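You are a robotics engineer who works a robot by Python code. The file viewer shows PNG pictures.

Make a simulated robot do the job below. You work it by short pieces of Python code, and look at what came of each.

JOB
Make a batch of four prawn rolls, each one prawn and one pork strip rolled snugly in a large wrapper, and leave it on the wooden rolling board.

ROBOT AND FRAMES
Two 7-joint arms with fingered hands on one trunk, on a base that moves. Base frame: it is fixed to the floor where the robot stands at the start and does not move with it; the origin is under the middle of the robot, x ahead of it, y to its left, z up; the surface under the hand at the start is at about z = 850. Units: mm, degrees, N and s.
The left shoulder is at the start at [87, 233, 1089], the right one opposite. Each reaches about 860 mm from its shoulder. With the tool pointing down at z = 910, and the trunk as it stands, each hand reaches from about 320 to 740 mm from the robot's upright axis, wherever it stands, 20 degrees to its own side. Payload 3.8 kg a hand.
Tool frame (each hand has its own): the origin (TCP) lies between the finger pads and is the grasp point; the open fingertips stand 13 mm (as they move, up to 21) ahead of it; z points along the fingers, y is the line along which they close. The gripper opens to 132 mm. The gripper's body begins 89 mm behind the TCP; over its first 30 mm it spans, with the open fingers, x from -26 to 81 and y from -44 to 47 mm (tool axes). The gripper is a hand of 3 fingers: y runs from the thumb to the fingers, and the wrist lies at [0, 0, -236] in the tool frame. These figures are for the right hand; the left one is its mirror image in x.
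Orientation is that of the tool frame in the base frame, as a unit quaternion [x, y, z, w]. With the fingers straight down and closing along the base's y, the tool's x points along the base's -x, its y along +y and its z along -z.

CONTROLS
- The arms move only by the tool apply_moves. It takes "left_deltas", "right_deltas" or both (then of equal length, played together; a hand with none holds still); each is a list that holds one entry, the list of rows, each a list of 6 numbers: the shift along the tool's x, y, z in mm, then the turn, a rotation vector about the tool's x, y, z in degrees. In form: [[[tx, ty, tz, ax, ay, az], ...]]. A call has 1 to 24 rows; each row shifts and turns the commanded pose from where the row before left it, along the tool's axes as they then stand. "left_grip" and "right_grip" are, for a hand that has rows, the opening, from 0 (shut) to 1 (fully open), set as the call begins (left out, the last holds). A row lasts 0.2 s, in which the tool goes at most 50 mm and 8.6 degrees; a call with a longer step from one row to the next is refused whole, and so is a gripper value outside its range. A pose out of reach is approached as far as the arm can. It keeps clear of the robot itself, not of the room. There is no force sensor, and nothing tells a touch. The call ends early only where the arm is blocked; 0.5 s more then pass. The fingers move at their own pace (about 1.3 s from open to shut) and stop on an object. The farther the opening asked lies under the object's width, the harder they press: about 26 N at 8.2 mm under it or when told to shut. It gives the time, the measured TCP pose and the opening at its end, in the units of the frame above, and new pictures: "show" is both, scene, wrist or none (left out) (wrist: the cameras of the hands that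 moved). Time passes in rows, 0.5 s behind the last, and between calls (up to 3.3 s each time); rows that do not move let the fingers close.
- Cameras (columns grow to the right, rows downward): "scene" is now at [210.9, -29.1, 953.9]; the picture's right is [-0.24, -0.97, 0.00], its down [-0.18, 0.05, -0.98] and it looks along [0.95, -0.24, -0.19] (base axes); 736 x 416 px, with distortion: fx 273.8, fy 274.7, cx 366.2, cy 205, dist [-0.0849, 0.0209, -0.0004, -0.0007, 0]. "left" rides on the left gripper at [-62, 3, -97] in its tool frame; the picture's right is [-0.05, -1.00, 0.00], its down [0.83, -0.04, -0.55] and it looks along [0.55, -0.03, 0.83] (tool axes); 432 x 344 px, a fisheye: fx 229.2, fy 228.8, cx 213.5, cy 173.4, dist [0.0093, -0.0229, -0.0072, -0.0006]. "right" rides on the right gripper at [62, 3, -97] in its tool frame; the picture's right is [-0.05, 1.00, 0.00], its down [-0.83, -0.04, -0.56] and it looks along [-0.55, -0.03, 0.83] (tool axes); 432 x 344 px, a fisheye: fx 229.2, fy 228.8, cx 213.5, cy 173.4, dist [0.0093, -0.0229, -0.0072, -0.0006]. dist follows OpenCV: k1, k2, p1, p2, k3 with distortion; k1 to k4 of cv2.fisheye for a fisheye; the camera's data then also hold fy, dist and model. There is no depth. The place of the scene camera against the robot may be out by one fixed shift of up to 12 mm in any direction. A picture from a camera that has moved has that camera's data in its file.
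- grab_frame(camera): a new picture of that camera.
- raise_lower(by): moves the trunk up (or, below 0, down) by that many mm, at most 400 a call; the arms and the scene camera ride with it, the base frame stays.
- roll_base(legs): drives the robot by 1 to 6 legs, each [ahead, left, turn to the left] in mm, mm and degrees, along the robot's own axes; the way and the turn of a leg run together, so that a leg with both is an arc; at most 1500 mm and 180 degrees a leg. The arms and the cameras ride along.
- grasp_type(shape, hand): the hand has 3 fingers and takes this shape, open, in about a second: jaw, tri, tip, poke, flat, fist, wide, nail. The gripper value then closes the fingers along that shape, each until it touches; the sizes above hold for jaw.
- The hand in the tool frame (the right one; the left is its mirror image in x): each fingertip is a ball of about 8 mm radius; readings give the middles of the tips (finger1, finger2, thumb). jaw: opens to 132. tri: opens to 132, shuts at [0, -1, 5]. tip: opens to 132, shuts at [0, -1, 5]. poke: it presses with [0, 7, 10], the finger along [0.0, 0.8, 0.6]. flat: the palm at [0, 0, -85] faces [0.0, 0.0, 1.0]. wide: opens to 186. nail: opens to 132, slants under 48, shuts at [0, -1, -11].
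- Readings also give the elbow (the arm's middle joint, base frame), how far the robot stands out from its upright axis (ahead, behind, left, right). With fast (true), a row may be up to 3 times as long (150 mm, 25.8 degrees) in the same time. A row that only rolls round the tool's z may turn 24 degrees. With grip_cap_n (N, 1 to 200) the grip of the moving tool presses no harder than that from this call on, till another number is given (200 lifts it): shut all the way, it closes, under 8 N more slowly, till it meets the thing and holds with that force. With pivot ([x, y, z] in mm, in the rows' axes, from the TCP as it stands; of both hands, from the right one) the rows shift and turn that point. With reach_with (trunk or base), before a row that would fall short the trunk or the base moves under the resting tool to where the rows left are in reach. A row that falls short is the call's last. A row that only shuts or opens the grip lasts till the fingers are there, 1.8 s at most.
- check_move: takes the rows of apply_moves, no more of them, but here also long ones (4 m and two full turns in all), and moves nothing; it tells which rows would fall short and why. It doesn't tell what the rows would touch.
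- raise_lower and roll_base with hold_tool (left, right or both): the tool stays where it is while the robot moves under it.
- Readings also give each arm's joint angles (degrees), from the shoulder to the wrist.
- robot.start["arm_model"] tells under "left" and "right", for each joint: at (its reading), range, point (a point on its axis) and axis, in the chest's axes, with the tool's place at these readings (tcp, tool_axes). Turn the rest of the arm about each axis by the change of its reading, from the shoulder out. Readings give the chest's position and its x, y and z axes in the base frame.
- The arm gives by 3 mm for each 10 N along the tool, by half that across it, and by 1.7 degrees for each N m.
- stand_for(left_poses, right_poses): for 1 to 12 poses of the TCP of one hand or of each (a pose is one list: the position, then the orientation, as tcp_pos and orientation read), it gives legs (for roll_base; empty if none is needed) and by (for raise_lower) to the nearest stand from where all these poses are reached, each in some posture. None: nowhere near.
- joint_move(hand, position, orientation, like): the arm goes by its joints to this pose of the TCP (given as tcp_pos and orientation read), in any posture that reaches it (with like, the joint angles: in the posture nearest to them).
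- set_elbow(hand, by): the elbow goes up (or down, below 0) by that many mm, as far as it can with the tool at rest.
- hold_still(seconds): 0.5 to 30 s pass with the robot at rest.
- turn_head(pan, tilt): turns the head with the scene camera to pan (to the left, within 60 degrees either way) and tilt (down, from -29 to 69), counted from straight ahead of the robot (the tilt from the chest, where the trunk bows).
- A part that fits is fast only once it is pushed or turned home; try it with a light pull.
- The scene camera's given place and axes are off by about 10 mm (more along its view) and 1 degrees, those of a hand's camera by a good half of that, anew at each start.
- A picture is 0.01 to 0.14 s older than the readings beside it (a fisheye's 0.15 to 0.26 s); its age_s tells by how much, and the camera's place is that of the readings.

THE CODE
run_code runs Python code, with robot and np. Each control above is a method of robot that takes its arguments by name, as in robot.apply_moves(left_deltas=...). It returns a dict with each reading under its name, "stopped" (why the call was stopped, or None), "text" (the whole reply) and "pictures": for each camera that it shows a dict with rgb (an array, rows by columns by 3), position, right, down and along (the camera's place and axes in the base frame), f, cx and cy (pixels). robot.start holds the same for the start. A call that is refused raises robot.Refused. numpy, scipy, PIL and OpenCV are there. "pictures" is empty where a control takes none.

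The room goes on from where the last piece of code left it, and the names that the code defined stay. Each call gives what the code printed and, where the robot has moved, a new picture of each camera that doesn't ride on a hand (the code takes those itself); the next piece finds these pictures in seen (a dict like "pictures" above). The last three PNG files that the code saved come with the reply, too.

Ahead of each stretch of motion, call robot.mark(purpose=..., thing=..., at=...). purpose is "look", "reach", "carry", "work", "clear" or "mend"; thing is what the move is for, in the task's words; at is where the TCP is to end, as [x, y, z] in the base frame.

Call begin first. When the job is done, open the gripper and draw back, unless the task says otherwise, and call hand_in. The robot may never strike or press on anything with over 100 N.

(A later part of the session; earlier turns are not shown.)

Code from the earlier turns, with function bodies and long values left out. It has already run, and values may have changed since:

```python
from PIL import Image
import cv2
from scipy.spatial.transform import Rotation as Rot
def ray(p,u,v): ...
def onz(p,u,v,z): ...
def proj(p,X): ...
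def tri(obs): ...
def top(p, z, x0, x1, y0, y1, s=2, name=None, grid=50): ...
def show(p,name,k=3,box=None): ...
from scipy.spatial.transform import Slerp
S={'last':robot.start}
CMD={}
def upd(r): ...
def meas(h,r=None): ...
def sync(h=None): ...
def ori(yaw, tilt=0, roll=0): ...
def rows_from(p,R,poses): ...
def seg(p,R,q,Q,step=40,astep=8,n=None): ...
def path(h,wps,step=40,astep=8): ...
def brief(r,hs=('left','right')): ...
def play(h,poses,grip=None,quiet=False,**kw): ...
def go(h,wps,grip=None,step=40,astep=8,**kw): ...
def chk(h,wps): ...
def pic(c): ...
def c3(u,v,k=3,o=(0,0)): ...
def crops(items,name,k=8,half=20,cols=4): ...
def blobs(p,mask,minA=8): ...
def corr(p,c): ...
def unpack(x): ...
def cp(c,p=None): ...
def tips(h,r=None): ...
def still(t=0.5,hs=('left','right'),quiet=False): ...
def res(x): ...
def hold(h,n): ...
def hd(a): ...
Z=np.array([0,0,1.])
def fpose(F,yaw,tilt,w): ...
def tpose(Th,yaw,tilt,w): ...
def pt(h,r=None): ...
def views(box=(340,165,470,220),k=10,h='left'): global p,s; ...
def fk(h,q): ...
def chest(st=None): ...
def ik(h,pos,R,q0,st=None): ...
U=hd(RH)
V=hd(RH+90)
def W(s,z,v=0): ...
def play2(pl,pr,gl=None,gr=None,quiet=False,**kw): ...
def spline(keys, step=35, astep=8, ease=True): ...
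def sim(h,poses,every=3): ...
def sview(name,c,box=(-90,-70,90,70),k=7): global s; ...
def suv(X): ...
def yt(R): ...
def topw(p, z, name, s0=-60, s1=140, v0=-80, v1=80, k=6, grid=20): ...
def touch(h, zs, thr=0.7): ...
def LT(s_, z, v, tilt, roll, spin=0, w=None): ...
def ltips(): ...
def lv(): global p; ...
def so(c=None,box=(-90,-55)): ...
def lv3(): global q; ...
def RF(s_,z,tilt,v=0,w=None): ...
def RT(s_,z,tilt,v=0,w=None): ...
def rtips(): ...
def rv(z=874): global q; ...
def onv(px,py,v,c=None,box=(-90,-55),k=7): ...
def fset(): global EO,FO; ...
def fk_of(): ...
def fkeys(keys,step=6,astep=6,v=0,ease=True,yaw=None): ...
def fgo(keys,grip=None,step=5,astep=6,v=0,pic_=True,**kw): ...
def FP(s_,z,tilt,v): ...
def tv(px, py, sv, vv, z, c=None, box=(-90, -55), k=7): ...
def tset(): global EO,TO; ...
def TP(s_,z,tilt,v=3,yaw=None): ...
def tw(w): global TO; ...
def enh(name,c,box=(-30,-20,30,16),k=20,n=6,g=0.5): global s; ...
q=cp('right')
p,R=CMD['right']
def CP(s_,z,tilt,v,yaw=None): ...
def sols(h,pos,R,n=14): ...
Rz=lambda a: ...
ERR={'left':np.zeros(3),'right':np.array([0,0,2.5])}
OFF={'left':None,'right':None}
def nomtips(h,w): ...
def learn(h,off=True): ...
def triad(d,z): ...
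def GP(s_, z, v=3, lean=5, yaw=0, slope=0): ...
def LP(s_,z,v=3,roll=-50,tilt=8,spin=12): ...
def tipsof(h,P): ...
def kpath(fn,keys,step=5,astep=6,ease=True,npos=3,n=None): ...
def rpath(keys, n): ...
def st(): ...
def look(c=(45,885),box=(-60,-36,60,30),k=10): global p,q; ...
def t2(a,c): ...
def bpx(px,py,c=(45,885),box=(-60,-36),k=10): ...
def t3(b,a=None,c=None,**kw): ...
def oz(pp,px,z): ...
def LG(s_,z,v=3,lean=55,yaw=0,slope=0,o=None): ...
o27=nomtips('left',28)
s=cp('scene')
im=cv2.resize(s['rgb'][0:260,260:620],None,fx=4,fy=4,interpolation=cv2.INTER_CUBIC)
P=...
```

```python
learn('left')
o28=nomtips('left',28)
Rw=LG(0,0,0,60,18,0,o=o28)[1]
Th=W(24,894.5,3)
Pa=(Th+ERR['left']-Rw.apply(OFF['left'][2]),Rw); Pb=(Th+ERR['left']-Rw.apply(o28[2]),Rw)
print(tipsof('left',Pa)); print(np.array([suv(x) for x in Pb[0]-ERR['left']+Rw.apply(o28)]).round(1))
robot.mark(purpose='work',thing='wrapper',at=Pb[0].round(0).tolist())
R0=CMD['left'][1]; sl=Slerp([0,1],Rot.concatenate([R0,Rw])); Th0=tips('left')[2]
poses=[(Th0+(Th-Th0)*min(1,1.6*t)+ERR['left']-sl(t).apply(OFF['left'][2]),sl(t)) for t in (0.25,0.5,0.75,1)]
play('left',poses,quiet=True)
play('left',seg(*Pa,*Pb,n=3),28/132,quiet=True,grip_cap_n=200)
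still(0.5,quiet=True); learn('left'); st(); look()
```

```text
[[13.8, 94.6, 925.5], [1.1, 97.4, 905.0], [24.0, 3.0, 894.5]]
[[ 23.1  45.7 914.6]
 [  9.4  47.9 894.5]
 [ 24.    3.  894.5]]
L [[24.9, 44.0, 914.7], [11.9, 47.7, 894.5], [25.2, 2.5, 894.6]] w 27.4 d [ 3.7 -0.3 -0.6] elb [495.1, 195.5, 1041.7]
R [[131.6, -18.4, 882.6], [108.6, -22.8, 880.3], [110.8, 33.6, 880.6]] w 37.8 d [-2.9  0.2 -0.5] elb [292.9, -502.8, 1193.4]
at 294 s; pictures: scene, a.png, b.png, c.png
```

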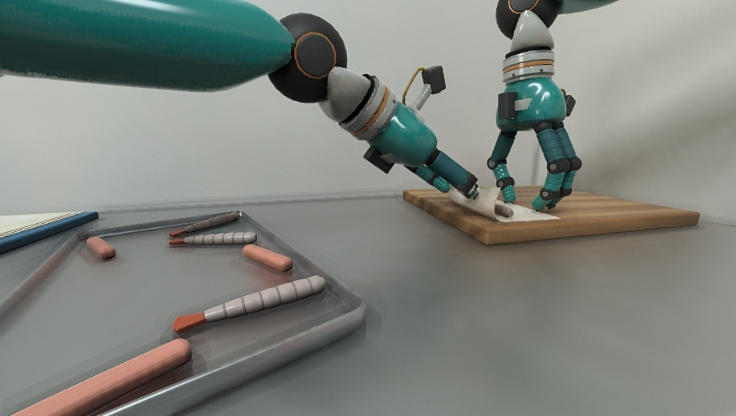

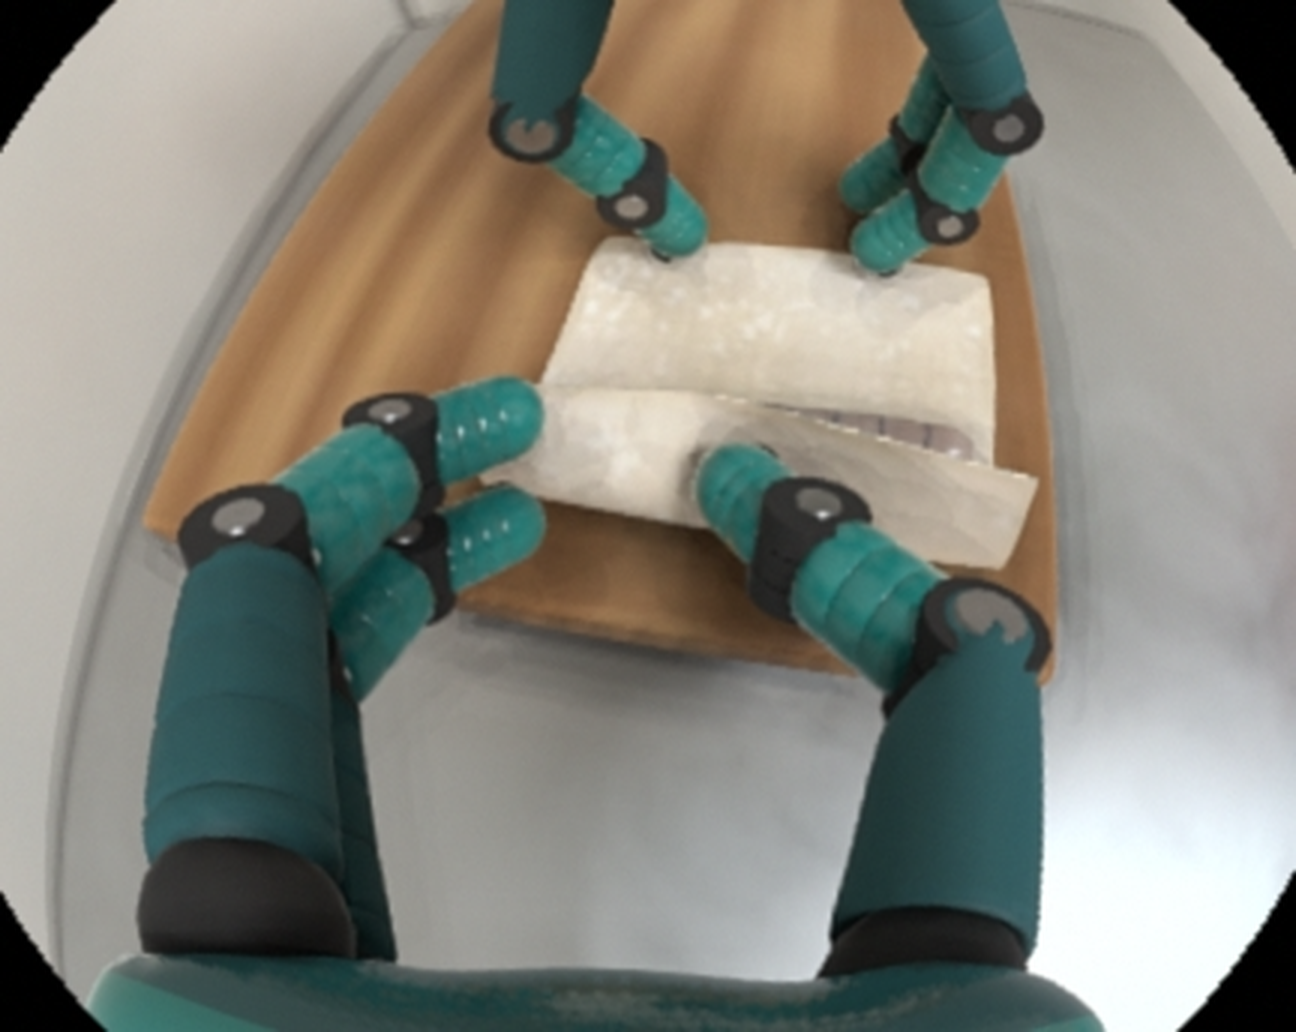

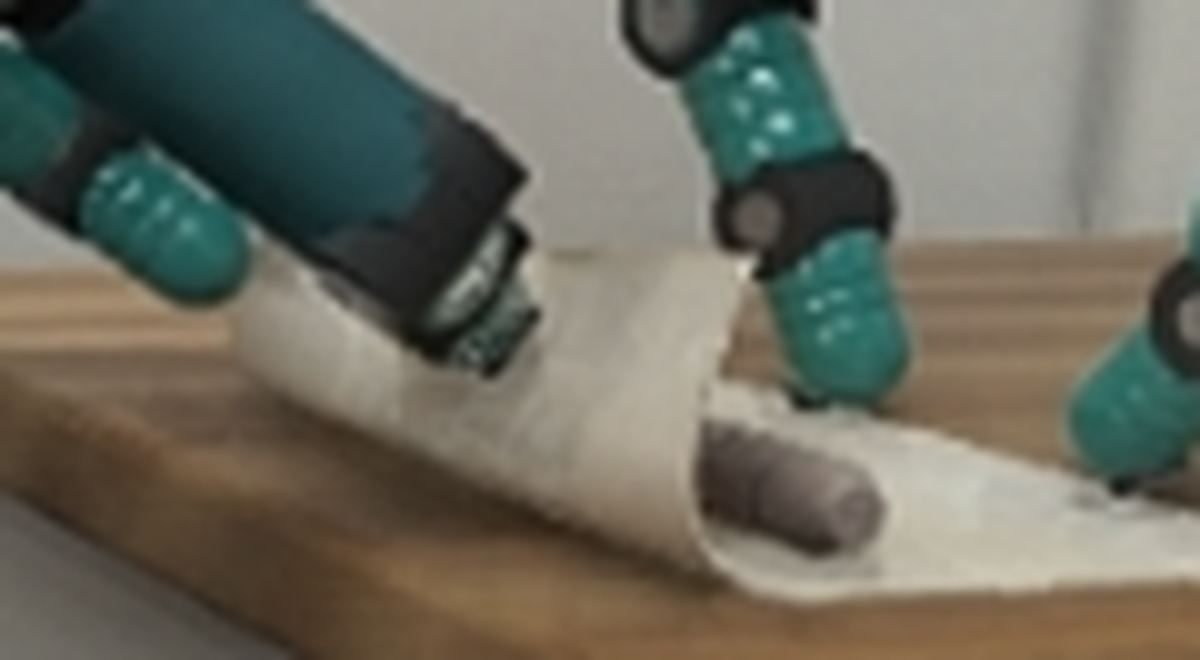

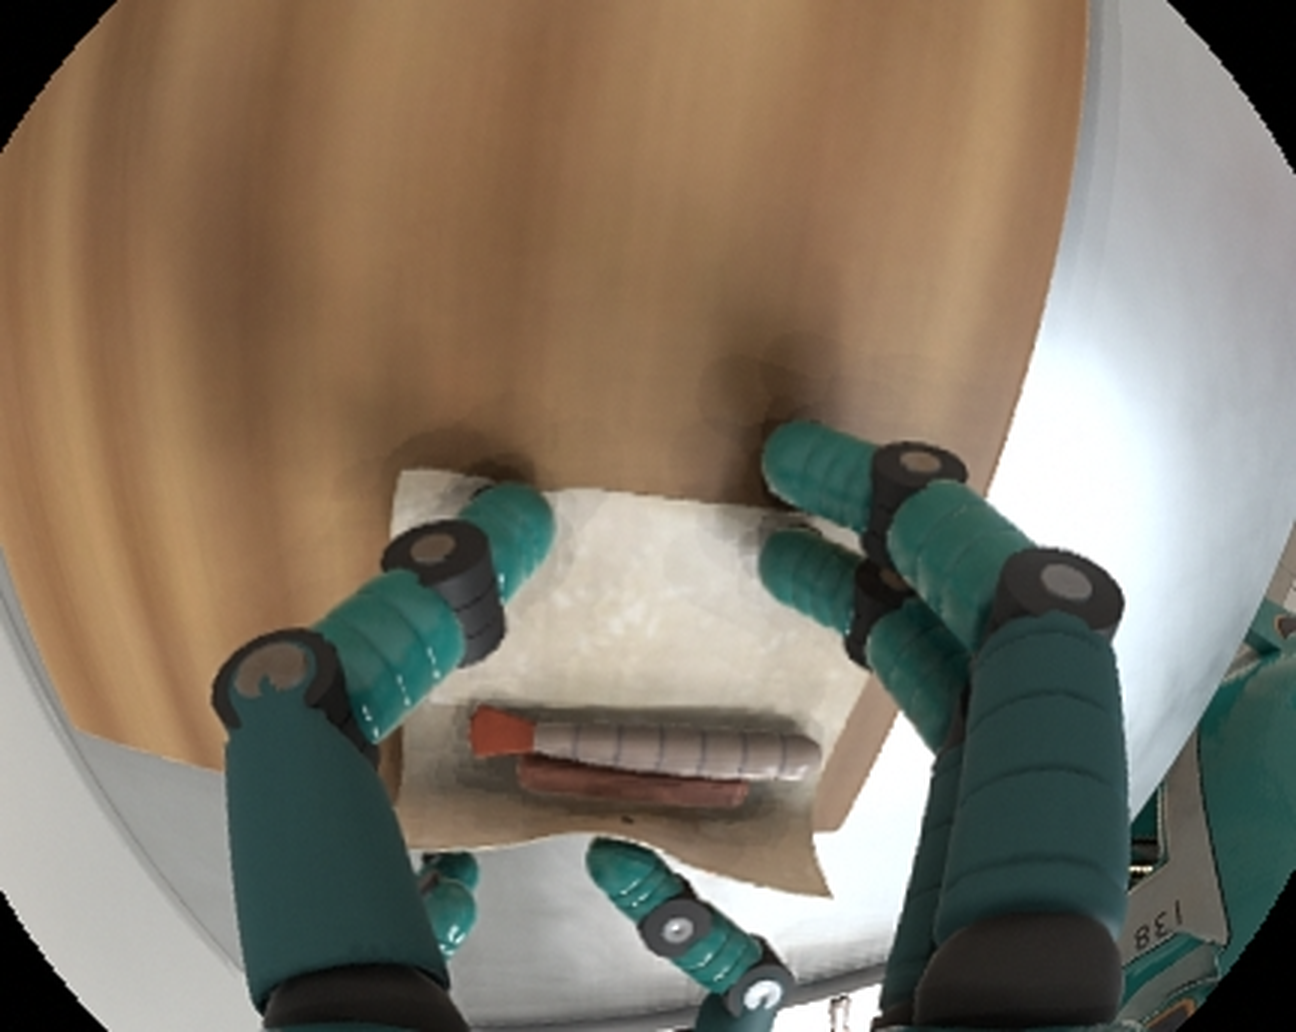

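```python
def lkey():
    T=np.array([suv(x) for x in CMD['left'][0]-ERR['left']+CMD['left'][1].apply(OFF['left'])]); m=(T[1]+T[2])/2; d=T[1]-T[2]; z=CMD['left'][1].apply([0,0,1])
    yaw=np.degrees(np.arctan2(-d[0],d[1])); slope=np.degrees(np.arcsin(d[2]/np.linalg.norm(d)))
    best=min(np.arange(20,85,0.25),key=lambda l:(LG(0,0,0,l,yaw,slope)[1].inv()*CMD['left'][1]).magnitude())
    return [m[0],m[2],m[1],best,yaw,slope]
def rkey():
    T=np.array([suv(x) for x in CMD['right'][0]-ERR['right']+CMD['right'][1].apply(OFF['right'])]); m=(T[1]+T[2])/2; d=T[2]-T[1]
    yaw=np.degrees(np.arctan2(-d[0],d[1])); slope=np.degrees(np.arcsin(d[2]/np.linalg.norm(d)))
    best=min(np.arange(-35,50,0.25),key=lambda l:(GP(0,0,0,l,yaw,slope)[1].inv()*CMD['right'][1]).magnitude())
    return [m[0],m[2],m[1],best,yaw,slope]
print(np.round(lkey(),1),np.round(rkey(),1))
robot.mark(purpose='work',thing='wrapper',at=LG(24,899,3,65,-1)[0].round(0).tolist())
play('left',kpath(LG,[lkey(),(20,896.5,14,62,7,0),(24,899,3,65,-1,0)],step=6),quiet=True)
still(0.5,quiet=True); st(); look()
```

```text
[ 18.6 894.6  25.2  59.8  16.7  -0.1] [110.  878.6   5.    5.   -2.2   0. ]
L [[33.7, 20.0, 920.5], [24.8, 27.4, 899.2], [24.0, -19.7, 899.4]] w 27.3 d [ 2.9  0.2 -0.9] elb [485.6, 192.4, 992.9]
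R [[131.5, -18.2, 882.6], [108.5, -22.6, 880.3], [110.6, 33.8, 880.4]] w 37.8 d [-3.1  0.1 -0.4] elb [294.1, -503.2, 1194.1]
at 296 s; pictures: scene, a.png, b.png, c.png
```

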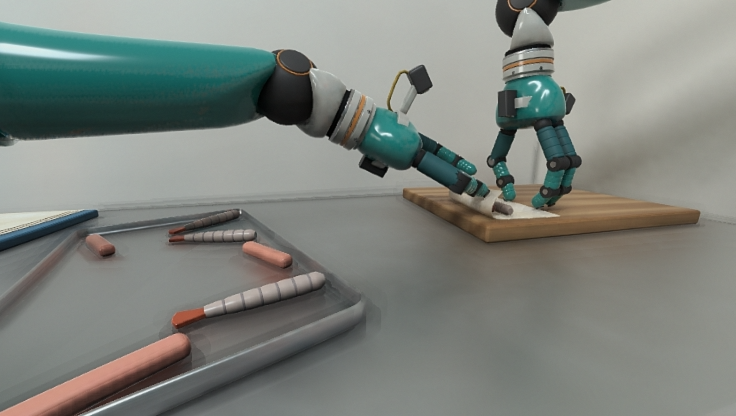

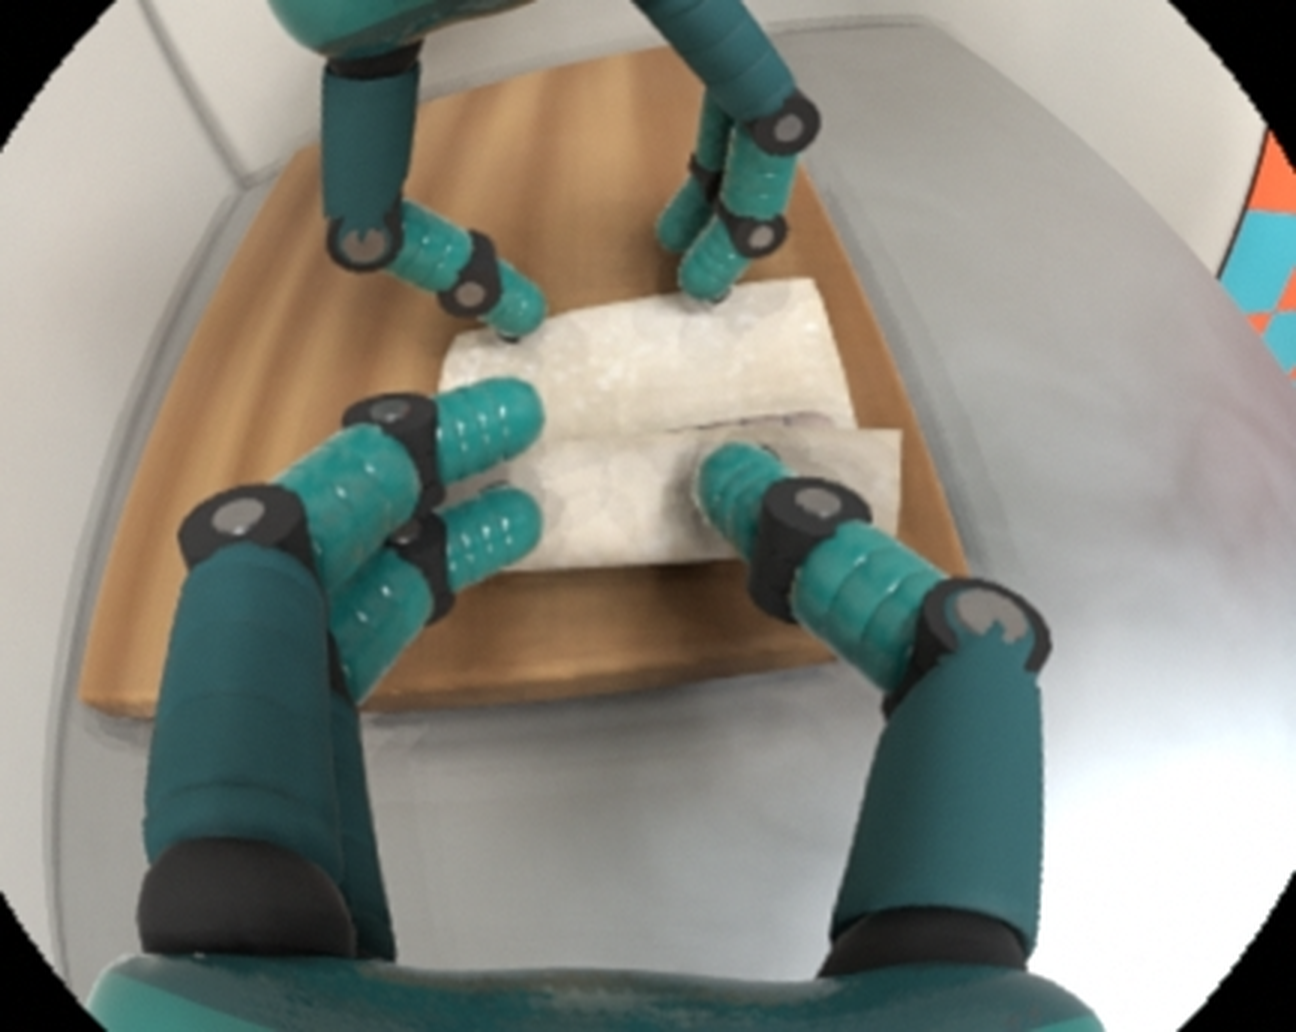

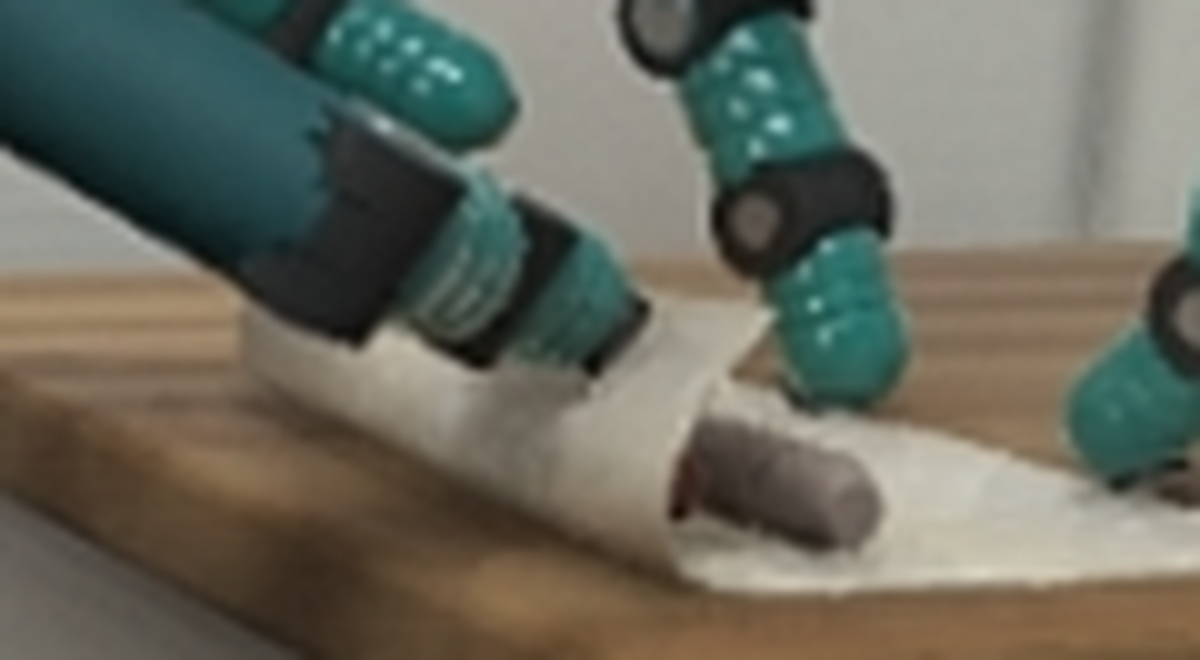

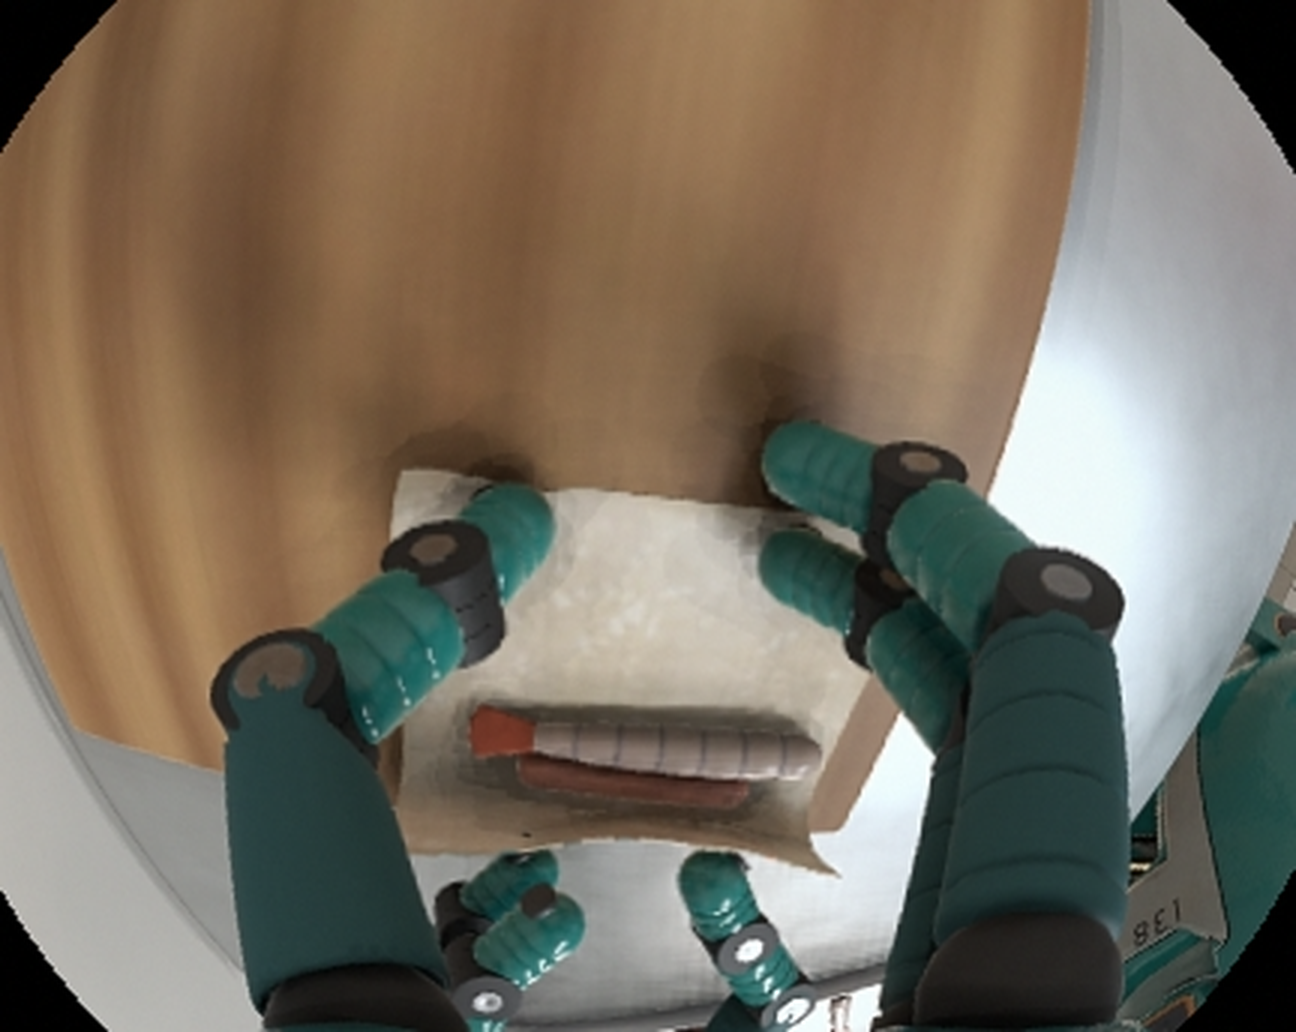

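```python
learn('left')
robot.mark(purpose='work',thing='wrapper',at=LG(33,890.5,3,67,-1)[0].round(0).tolist())
play('left',kpath(LG,[lkey(),(29,896,3,66,-1,0),(33,890.5,3,67,-1,0)],step=4),quiet=True)
still(0.5,quiet=True); st(); look()
```

```text
L [[40.4, 20.3, 912.4], [32.2, 27.7, 890.8], [31.5, -19.4, 890.9]] w 27.6 d [ 1.5 -0.7 -1.2] elb [481.6, 188.4, 978.9]
R [[130.6, -19.4, 882.9], [107.6, -23.8, 880.6], [109.7, 32.6, 880.7]] w 39.2 d [-2.1 -1.  -0.7] elb [293.3, -501.1, 1197.4]
at 298 s; pictures: scene, a.png, b.png, c.png
```

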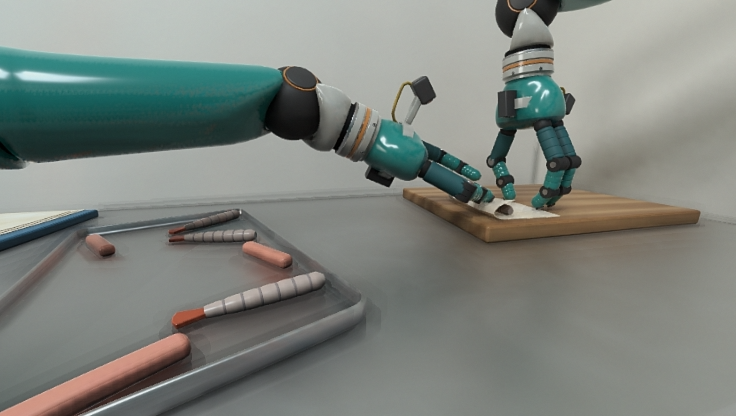

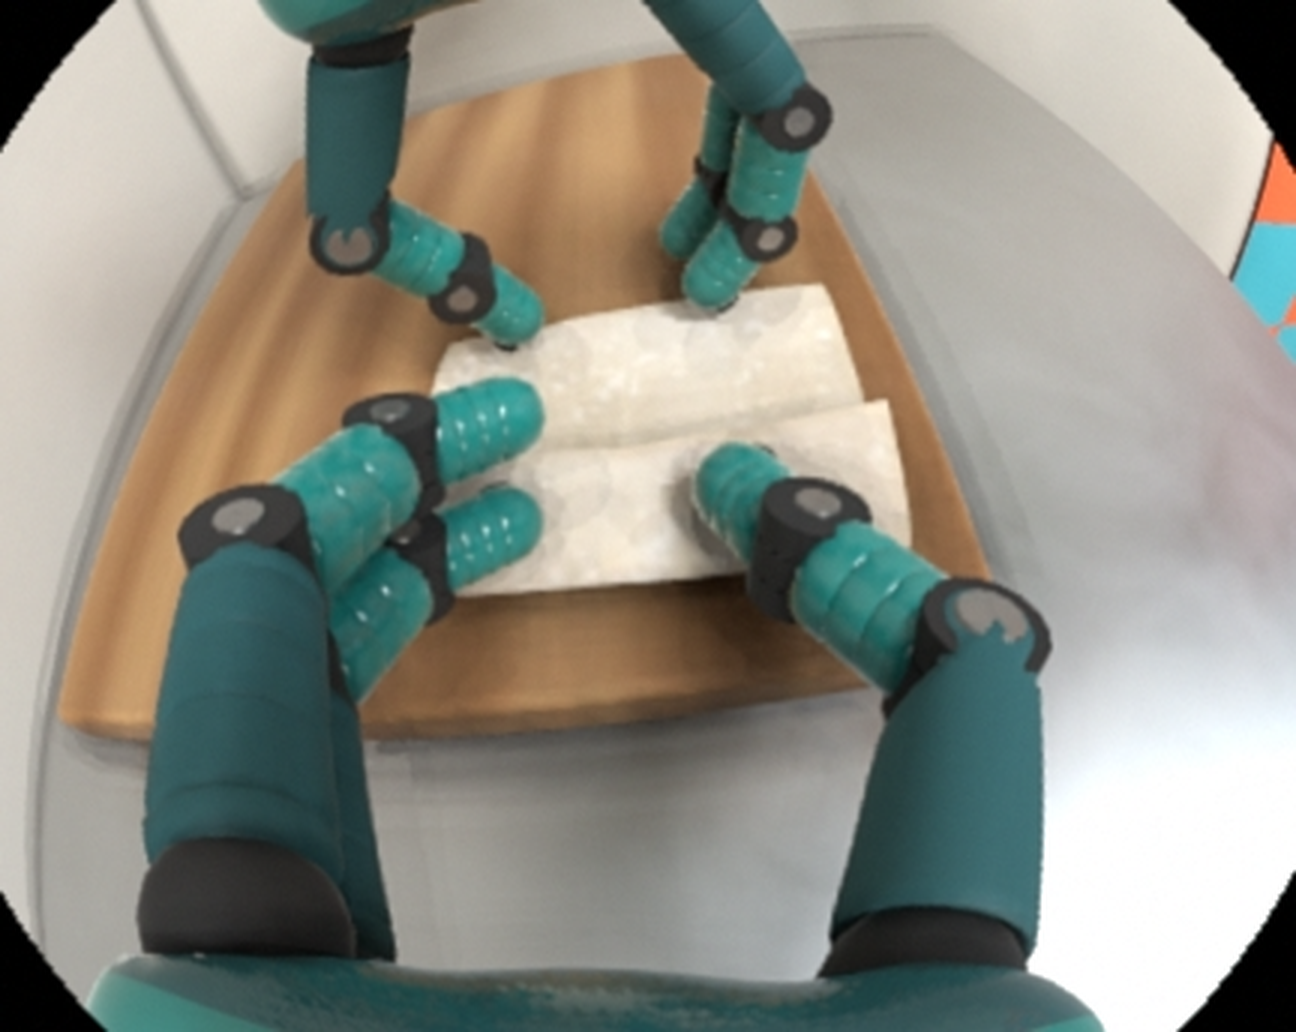

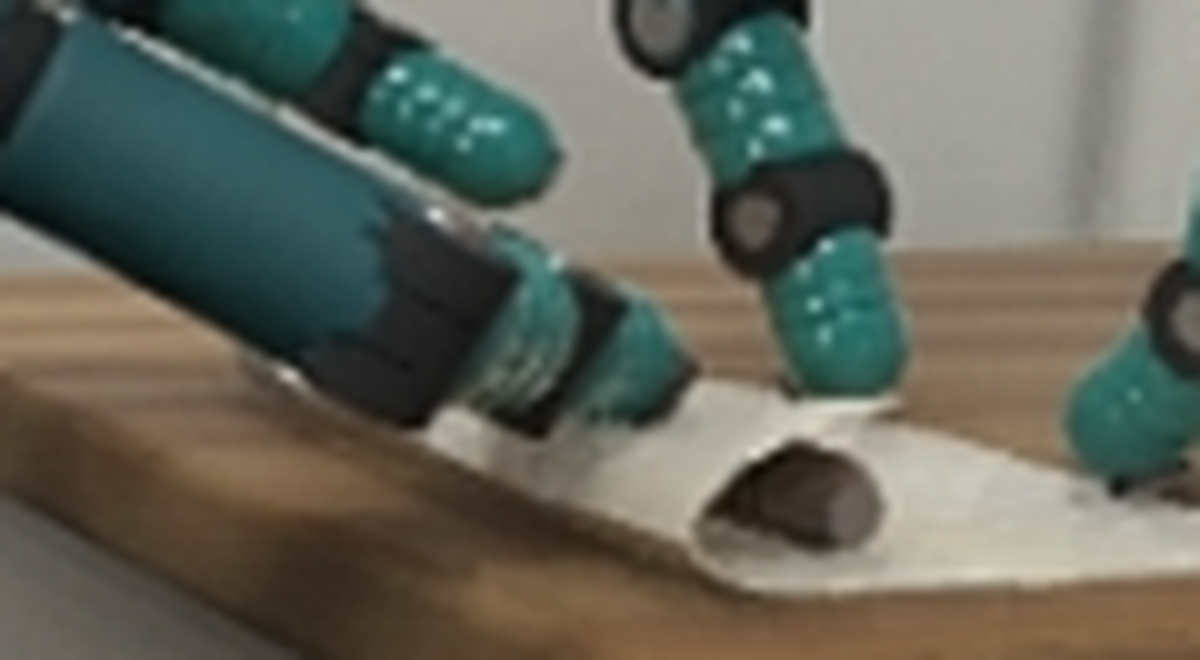

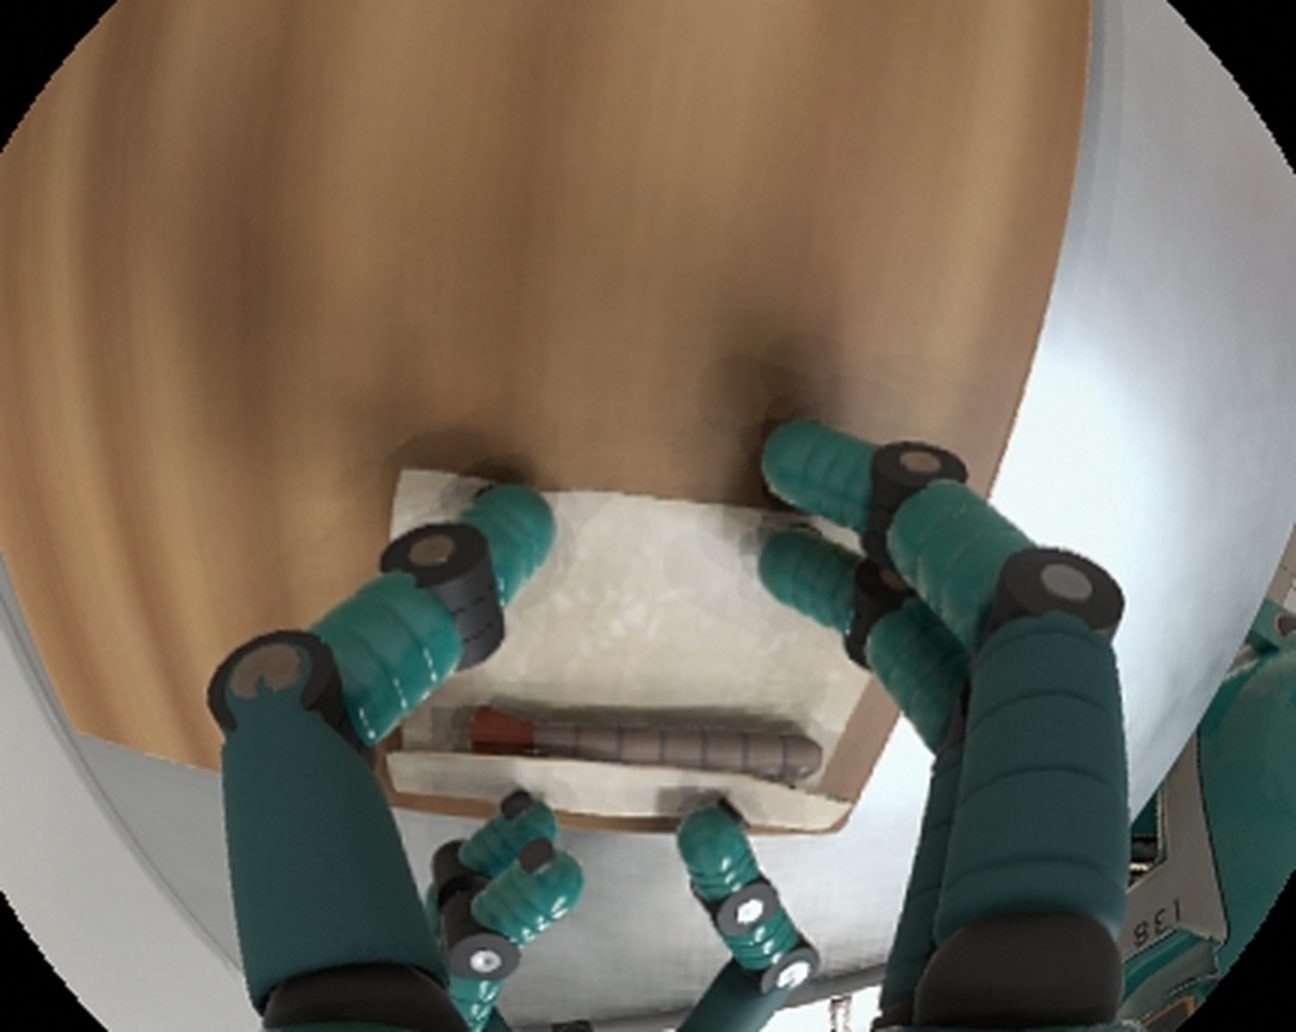

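```python
print('near corner',t3((897,402),(888,400),(853,803)))
def epi(a,cpts):
    # point a in the left picture against a polyline in the right picture
    cp_=np.array(cpts,float); best=None
    for i in range(len(cp_)-1):
        for t in np.linspace(0,1,30):
            c=cp_[i]*(1-t)+cp_[i+1]*t; X,r=tri([(p,a[0]/3,a[1]/3),(q,c[0]/3,c[1]/3)])
            if best is None or r[0]<best[0]: best=(r[0],X)
    return suv(best[1]).round(1)
edge=[(390,752),(480,755),(560,757),(640,762),(720,773),(790,786),(853,803)]
for a in [(560,450),(620,448),(690,435),(780,420),(840,407)]: print(epi(a,edge))
print('far corner on z=883',oz(q,(390,752),883))
print('prawn',oz(q,(815,757),876),oz(q,(650,745),875))
```

```text
near corner (array([ 47.3, -51. , 890.3]), array([1.2, 0.9, 1.9]))
[ 53.9  19.6 883.5]
[ 52.7   6.7 882.2]
[ 52.3  -8.8 883. ]
[ 50.8 -27.9 884.9]
[ 49.7 -40.7 887.5]
far corner on z=883 [ 48.2  59.8 883. ]
prawn [ 49.5 -45.4 876. ] [ 51.1  -2.6 875. ]
at 298 s; pictures: none, as the robot has not moved
```

```python
k=rkey(); print(np.round(k,1))
robot.mark(purpose='work',thing='wrapper',at=GP(82,k[1],4,5,-1)[0].round(0).tolist())
play('right',kpath(GP,[k,(82,k[1],4.5,5,-1.5,0)],step=6),quiet=True)
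still(0.5,quiet=True); st(); look()
```

```text
[110.  878.6   5.    5.   -2.2   0. ]
L [[40.1, 20.2, 912.7], [32.0, 27.6, 891.1], [31.2, -19.5, 891.2]] w 27.4 d [ 1.6 -1.  -1.5] elb [484.2, 189.0, 977.6]
R [[105.2, -20.4, 883.3], [82.3, -24.9, 881.1], [84.1, 31.5, 881.7]] w 38.6 d [-1.   1.4 -1.4] elb [307.0, -495.3, 1196.9]
at 301 s; pictures: scene, a.png, b.png, c.png
```

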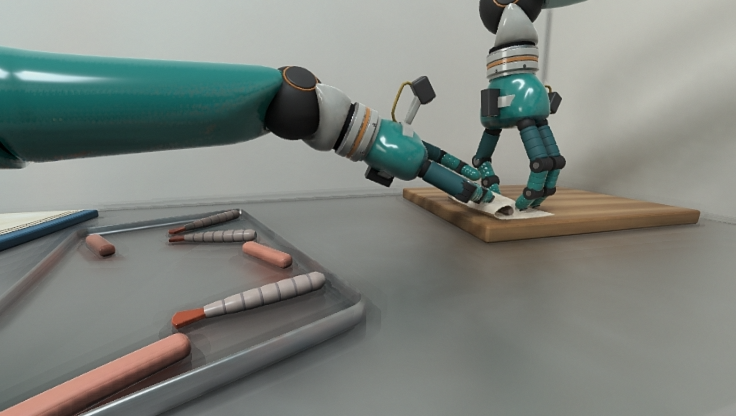

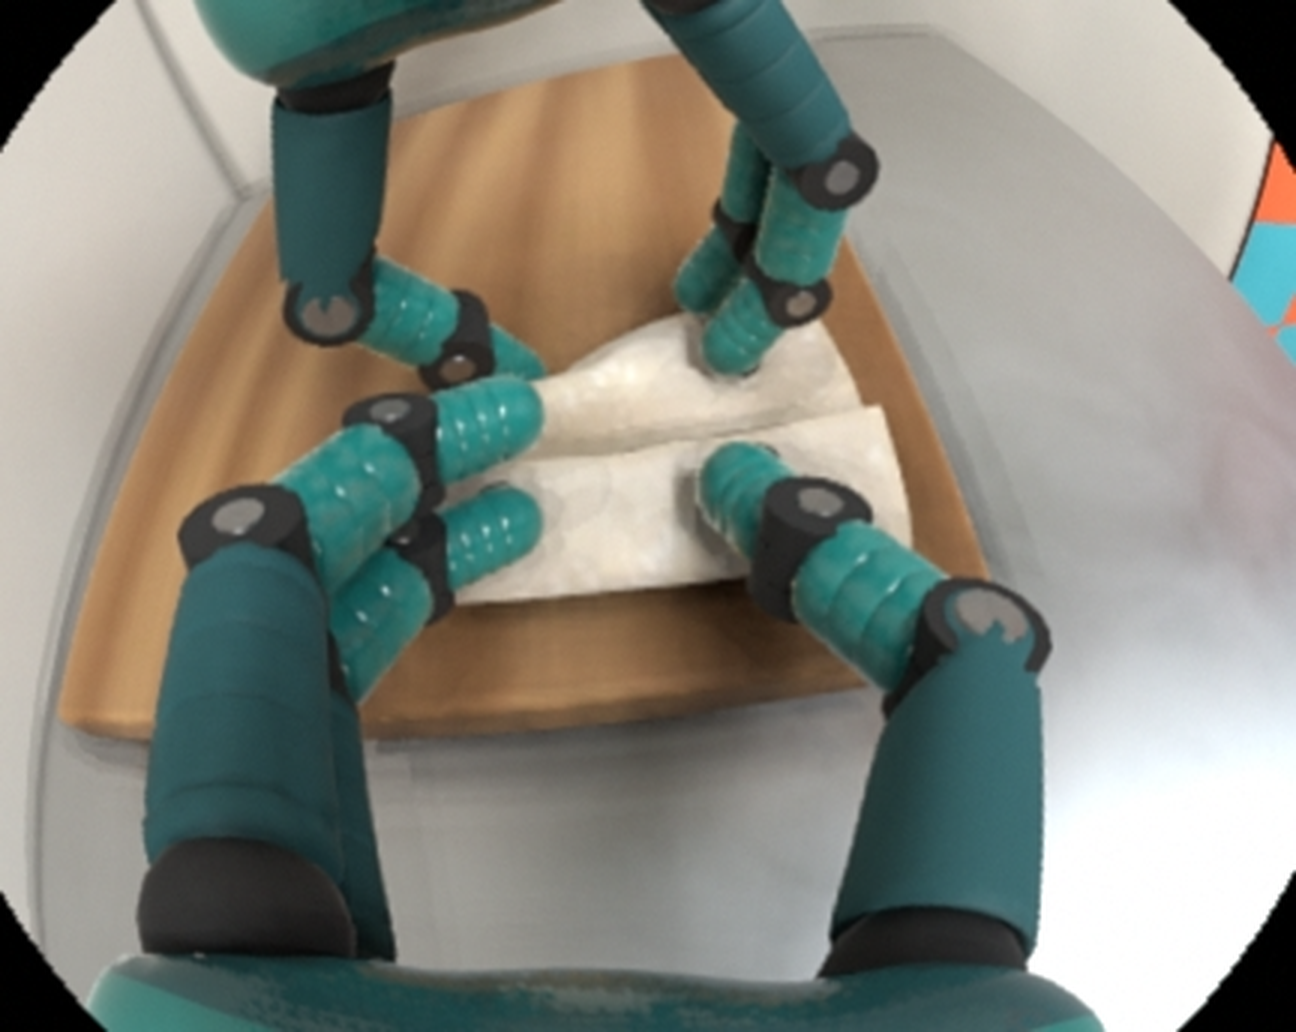

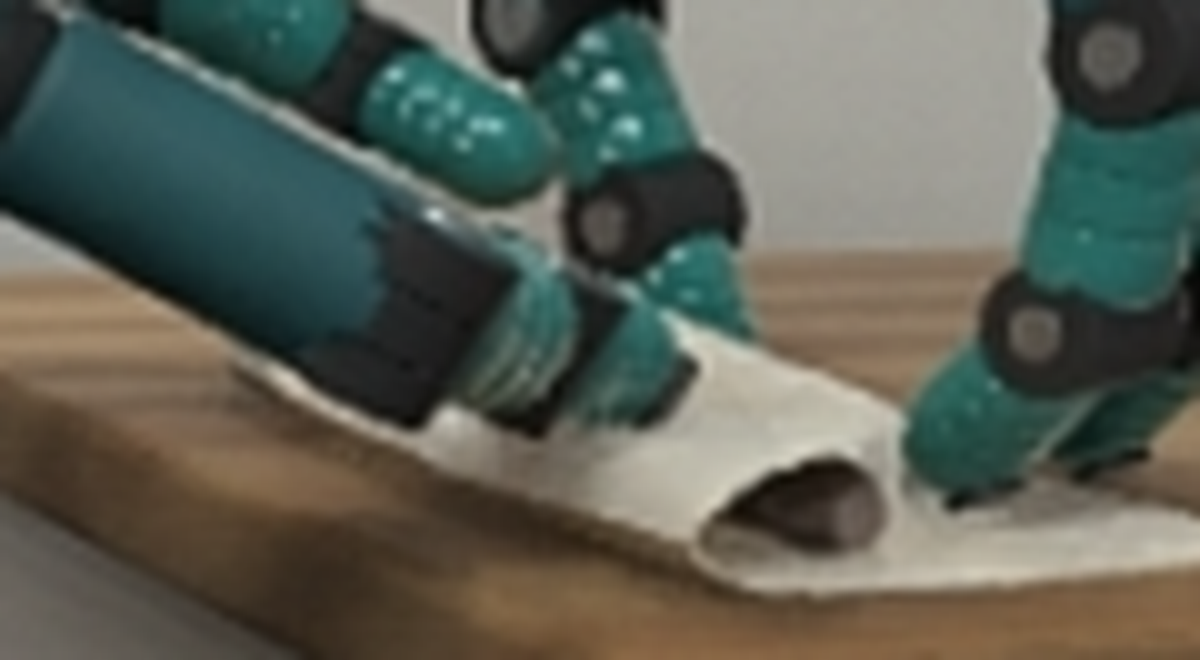

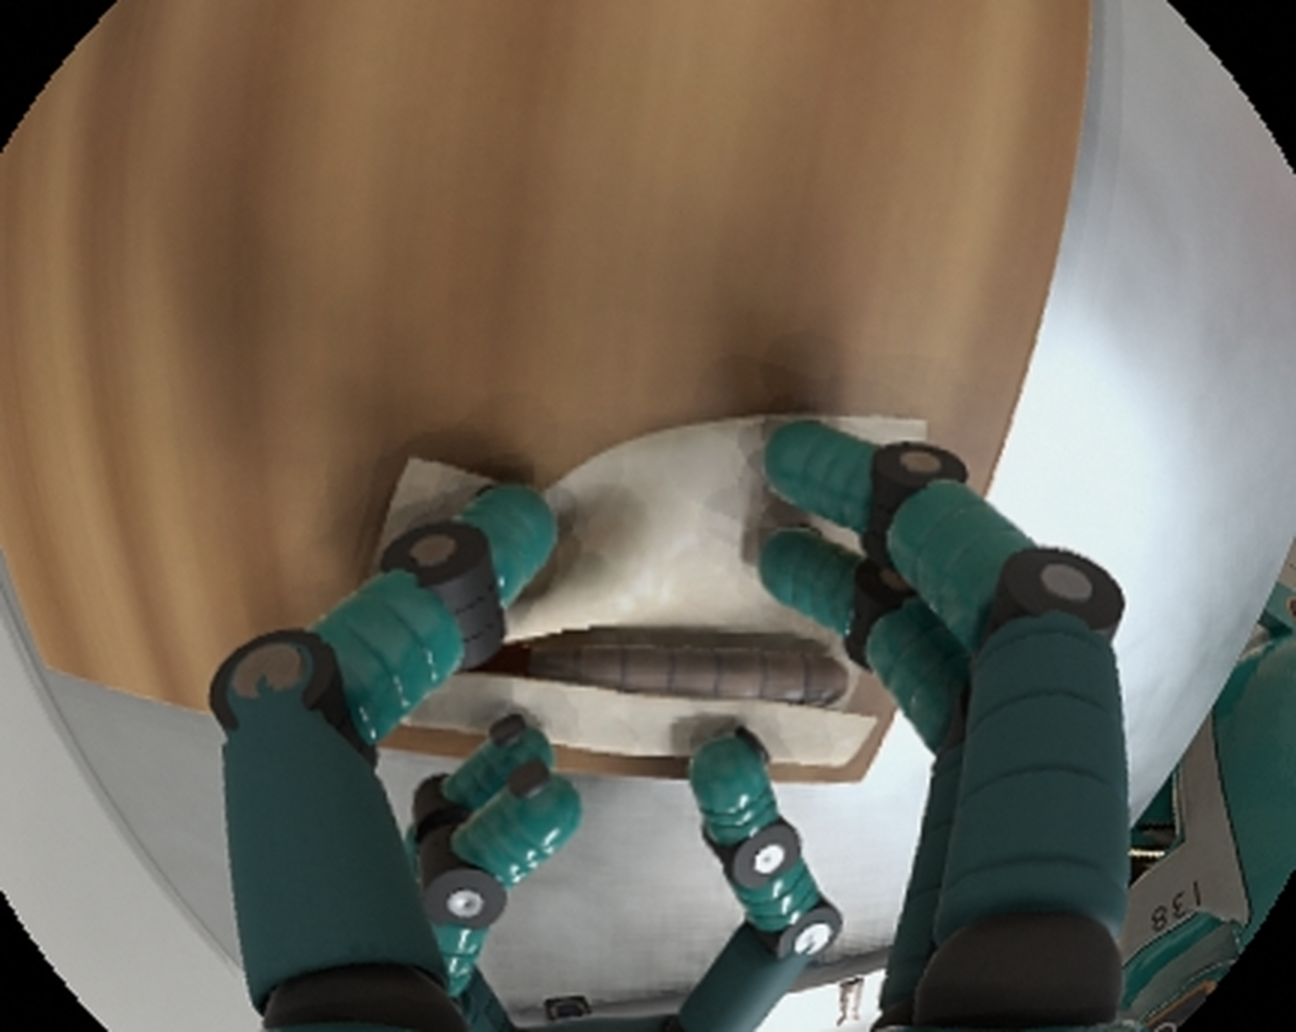

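```python
k=rkey(); print(np.array(S['last']['right_fingertips']))
robot.mark(purpose='mend',thing='wrapper',at=GP(96,878.2,4.5,6,-2,1.8)[0].round(0).tolist())
play('right',kpath(GP,[k,(108.5,k[1],5,5,-2.2,0)],step=9)+kpath(GP,[(108.5,k[1],5,5,-2.2,0),(108.5,878.2,5,6,-2.2,1.8)],n=2),quiet=True)
st()
play('right',kpath(GP,[rkey(),(96,878.2,4.5,6,-2,1.8)],step=5),quiet=True)
still(0.5,quiet=True); st(); print(np.array(S['last']['right_fingertips'])); look()
```

```text
[[ 11.7  27.1   4.8]
 [-11.8  27.5   5.3]
 [ -0.1 -27.7   3.9]]
L [[40.0, 20.3, 912.6], [31.9, 27.8, 891.0], [31.0, -19.3, 891.1]] w 28.1 d [ 1.4 -1.1 -1.4] elb [481.9, 188.5, 977.7]
R [[127.8, -19.3, 881.9], [104.8, -23.8, 879.2], [106.6, 34.0, 879.9]] w 37.2 d [-2.4 -2.4 -0.5] elb [291.7, -505.0, 1194.2]
L [[41.1, 20.0, 912.6], [32.9, 27.4, 890.9], [32.1, -19.7, 891.1]] w 27.1 d [ 1.9 -0.1 -1.4] elb [480.6, 187.4, 977.9]
R [[117.3, -20.3, 883.6], [94.4, -24.7, 880.9], [97.1, 31.6, 881.8]] w 37.8 d [-1.6 -0.4 -1.9] elb [298.3, -499.9, 1197.9]
[[ 11.7  27.1   4.8]
 [-11.8  27.5   5.3]
 [  0.7 -27.5   4.4]]
at 305 s; pictures: scene, a.png, b.png, c.png
```

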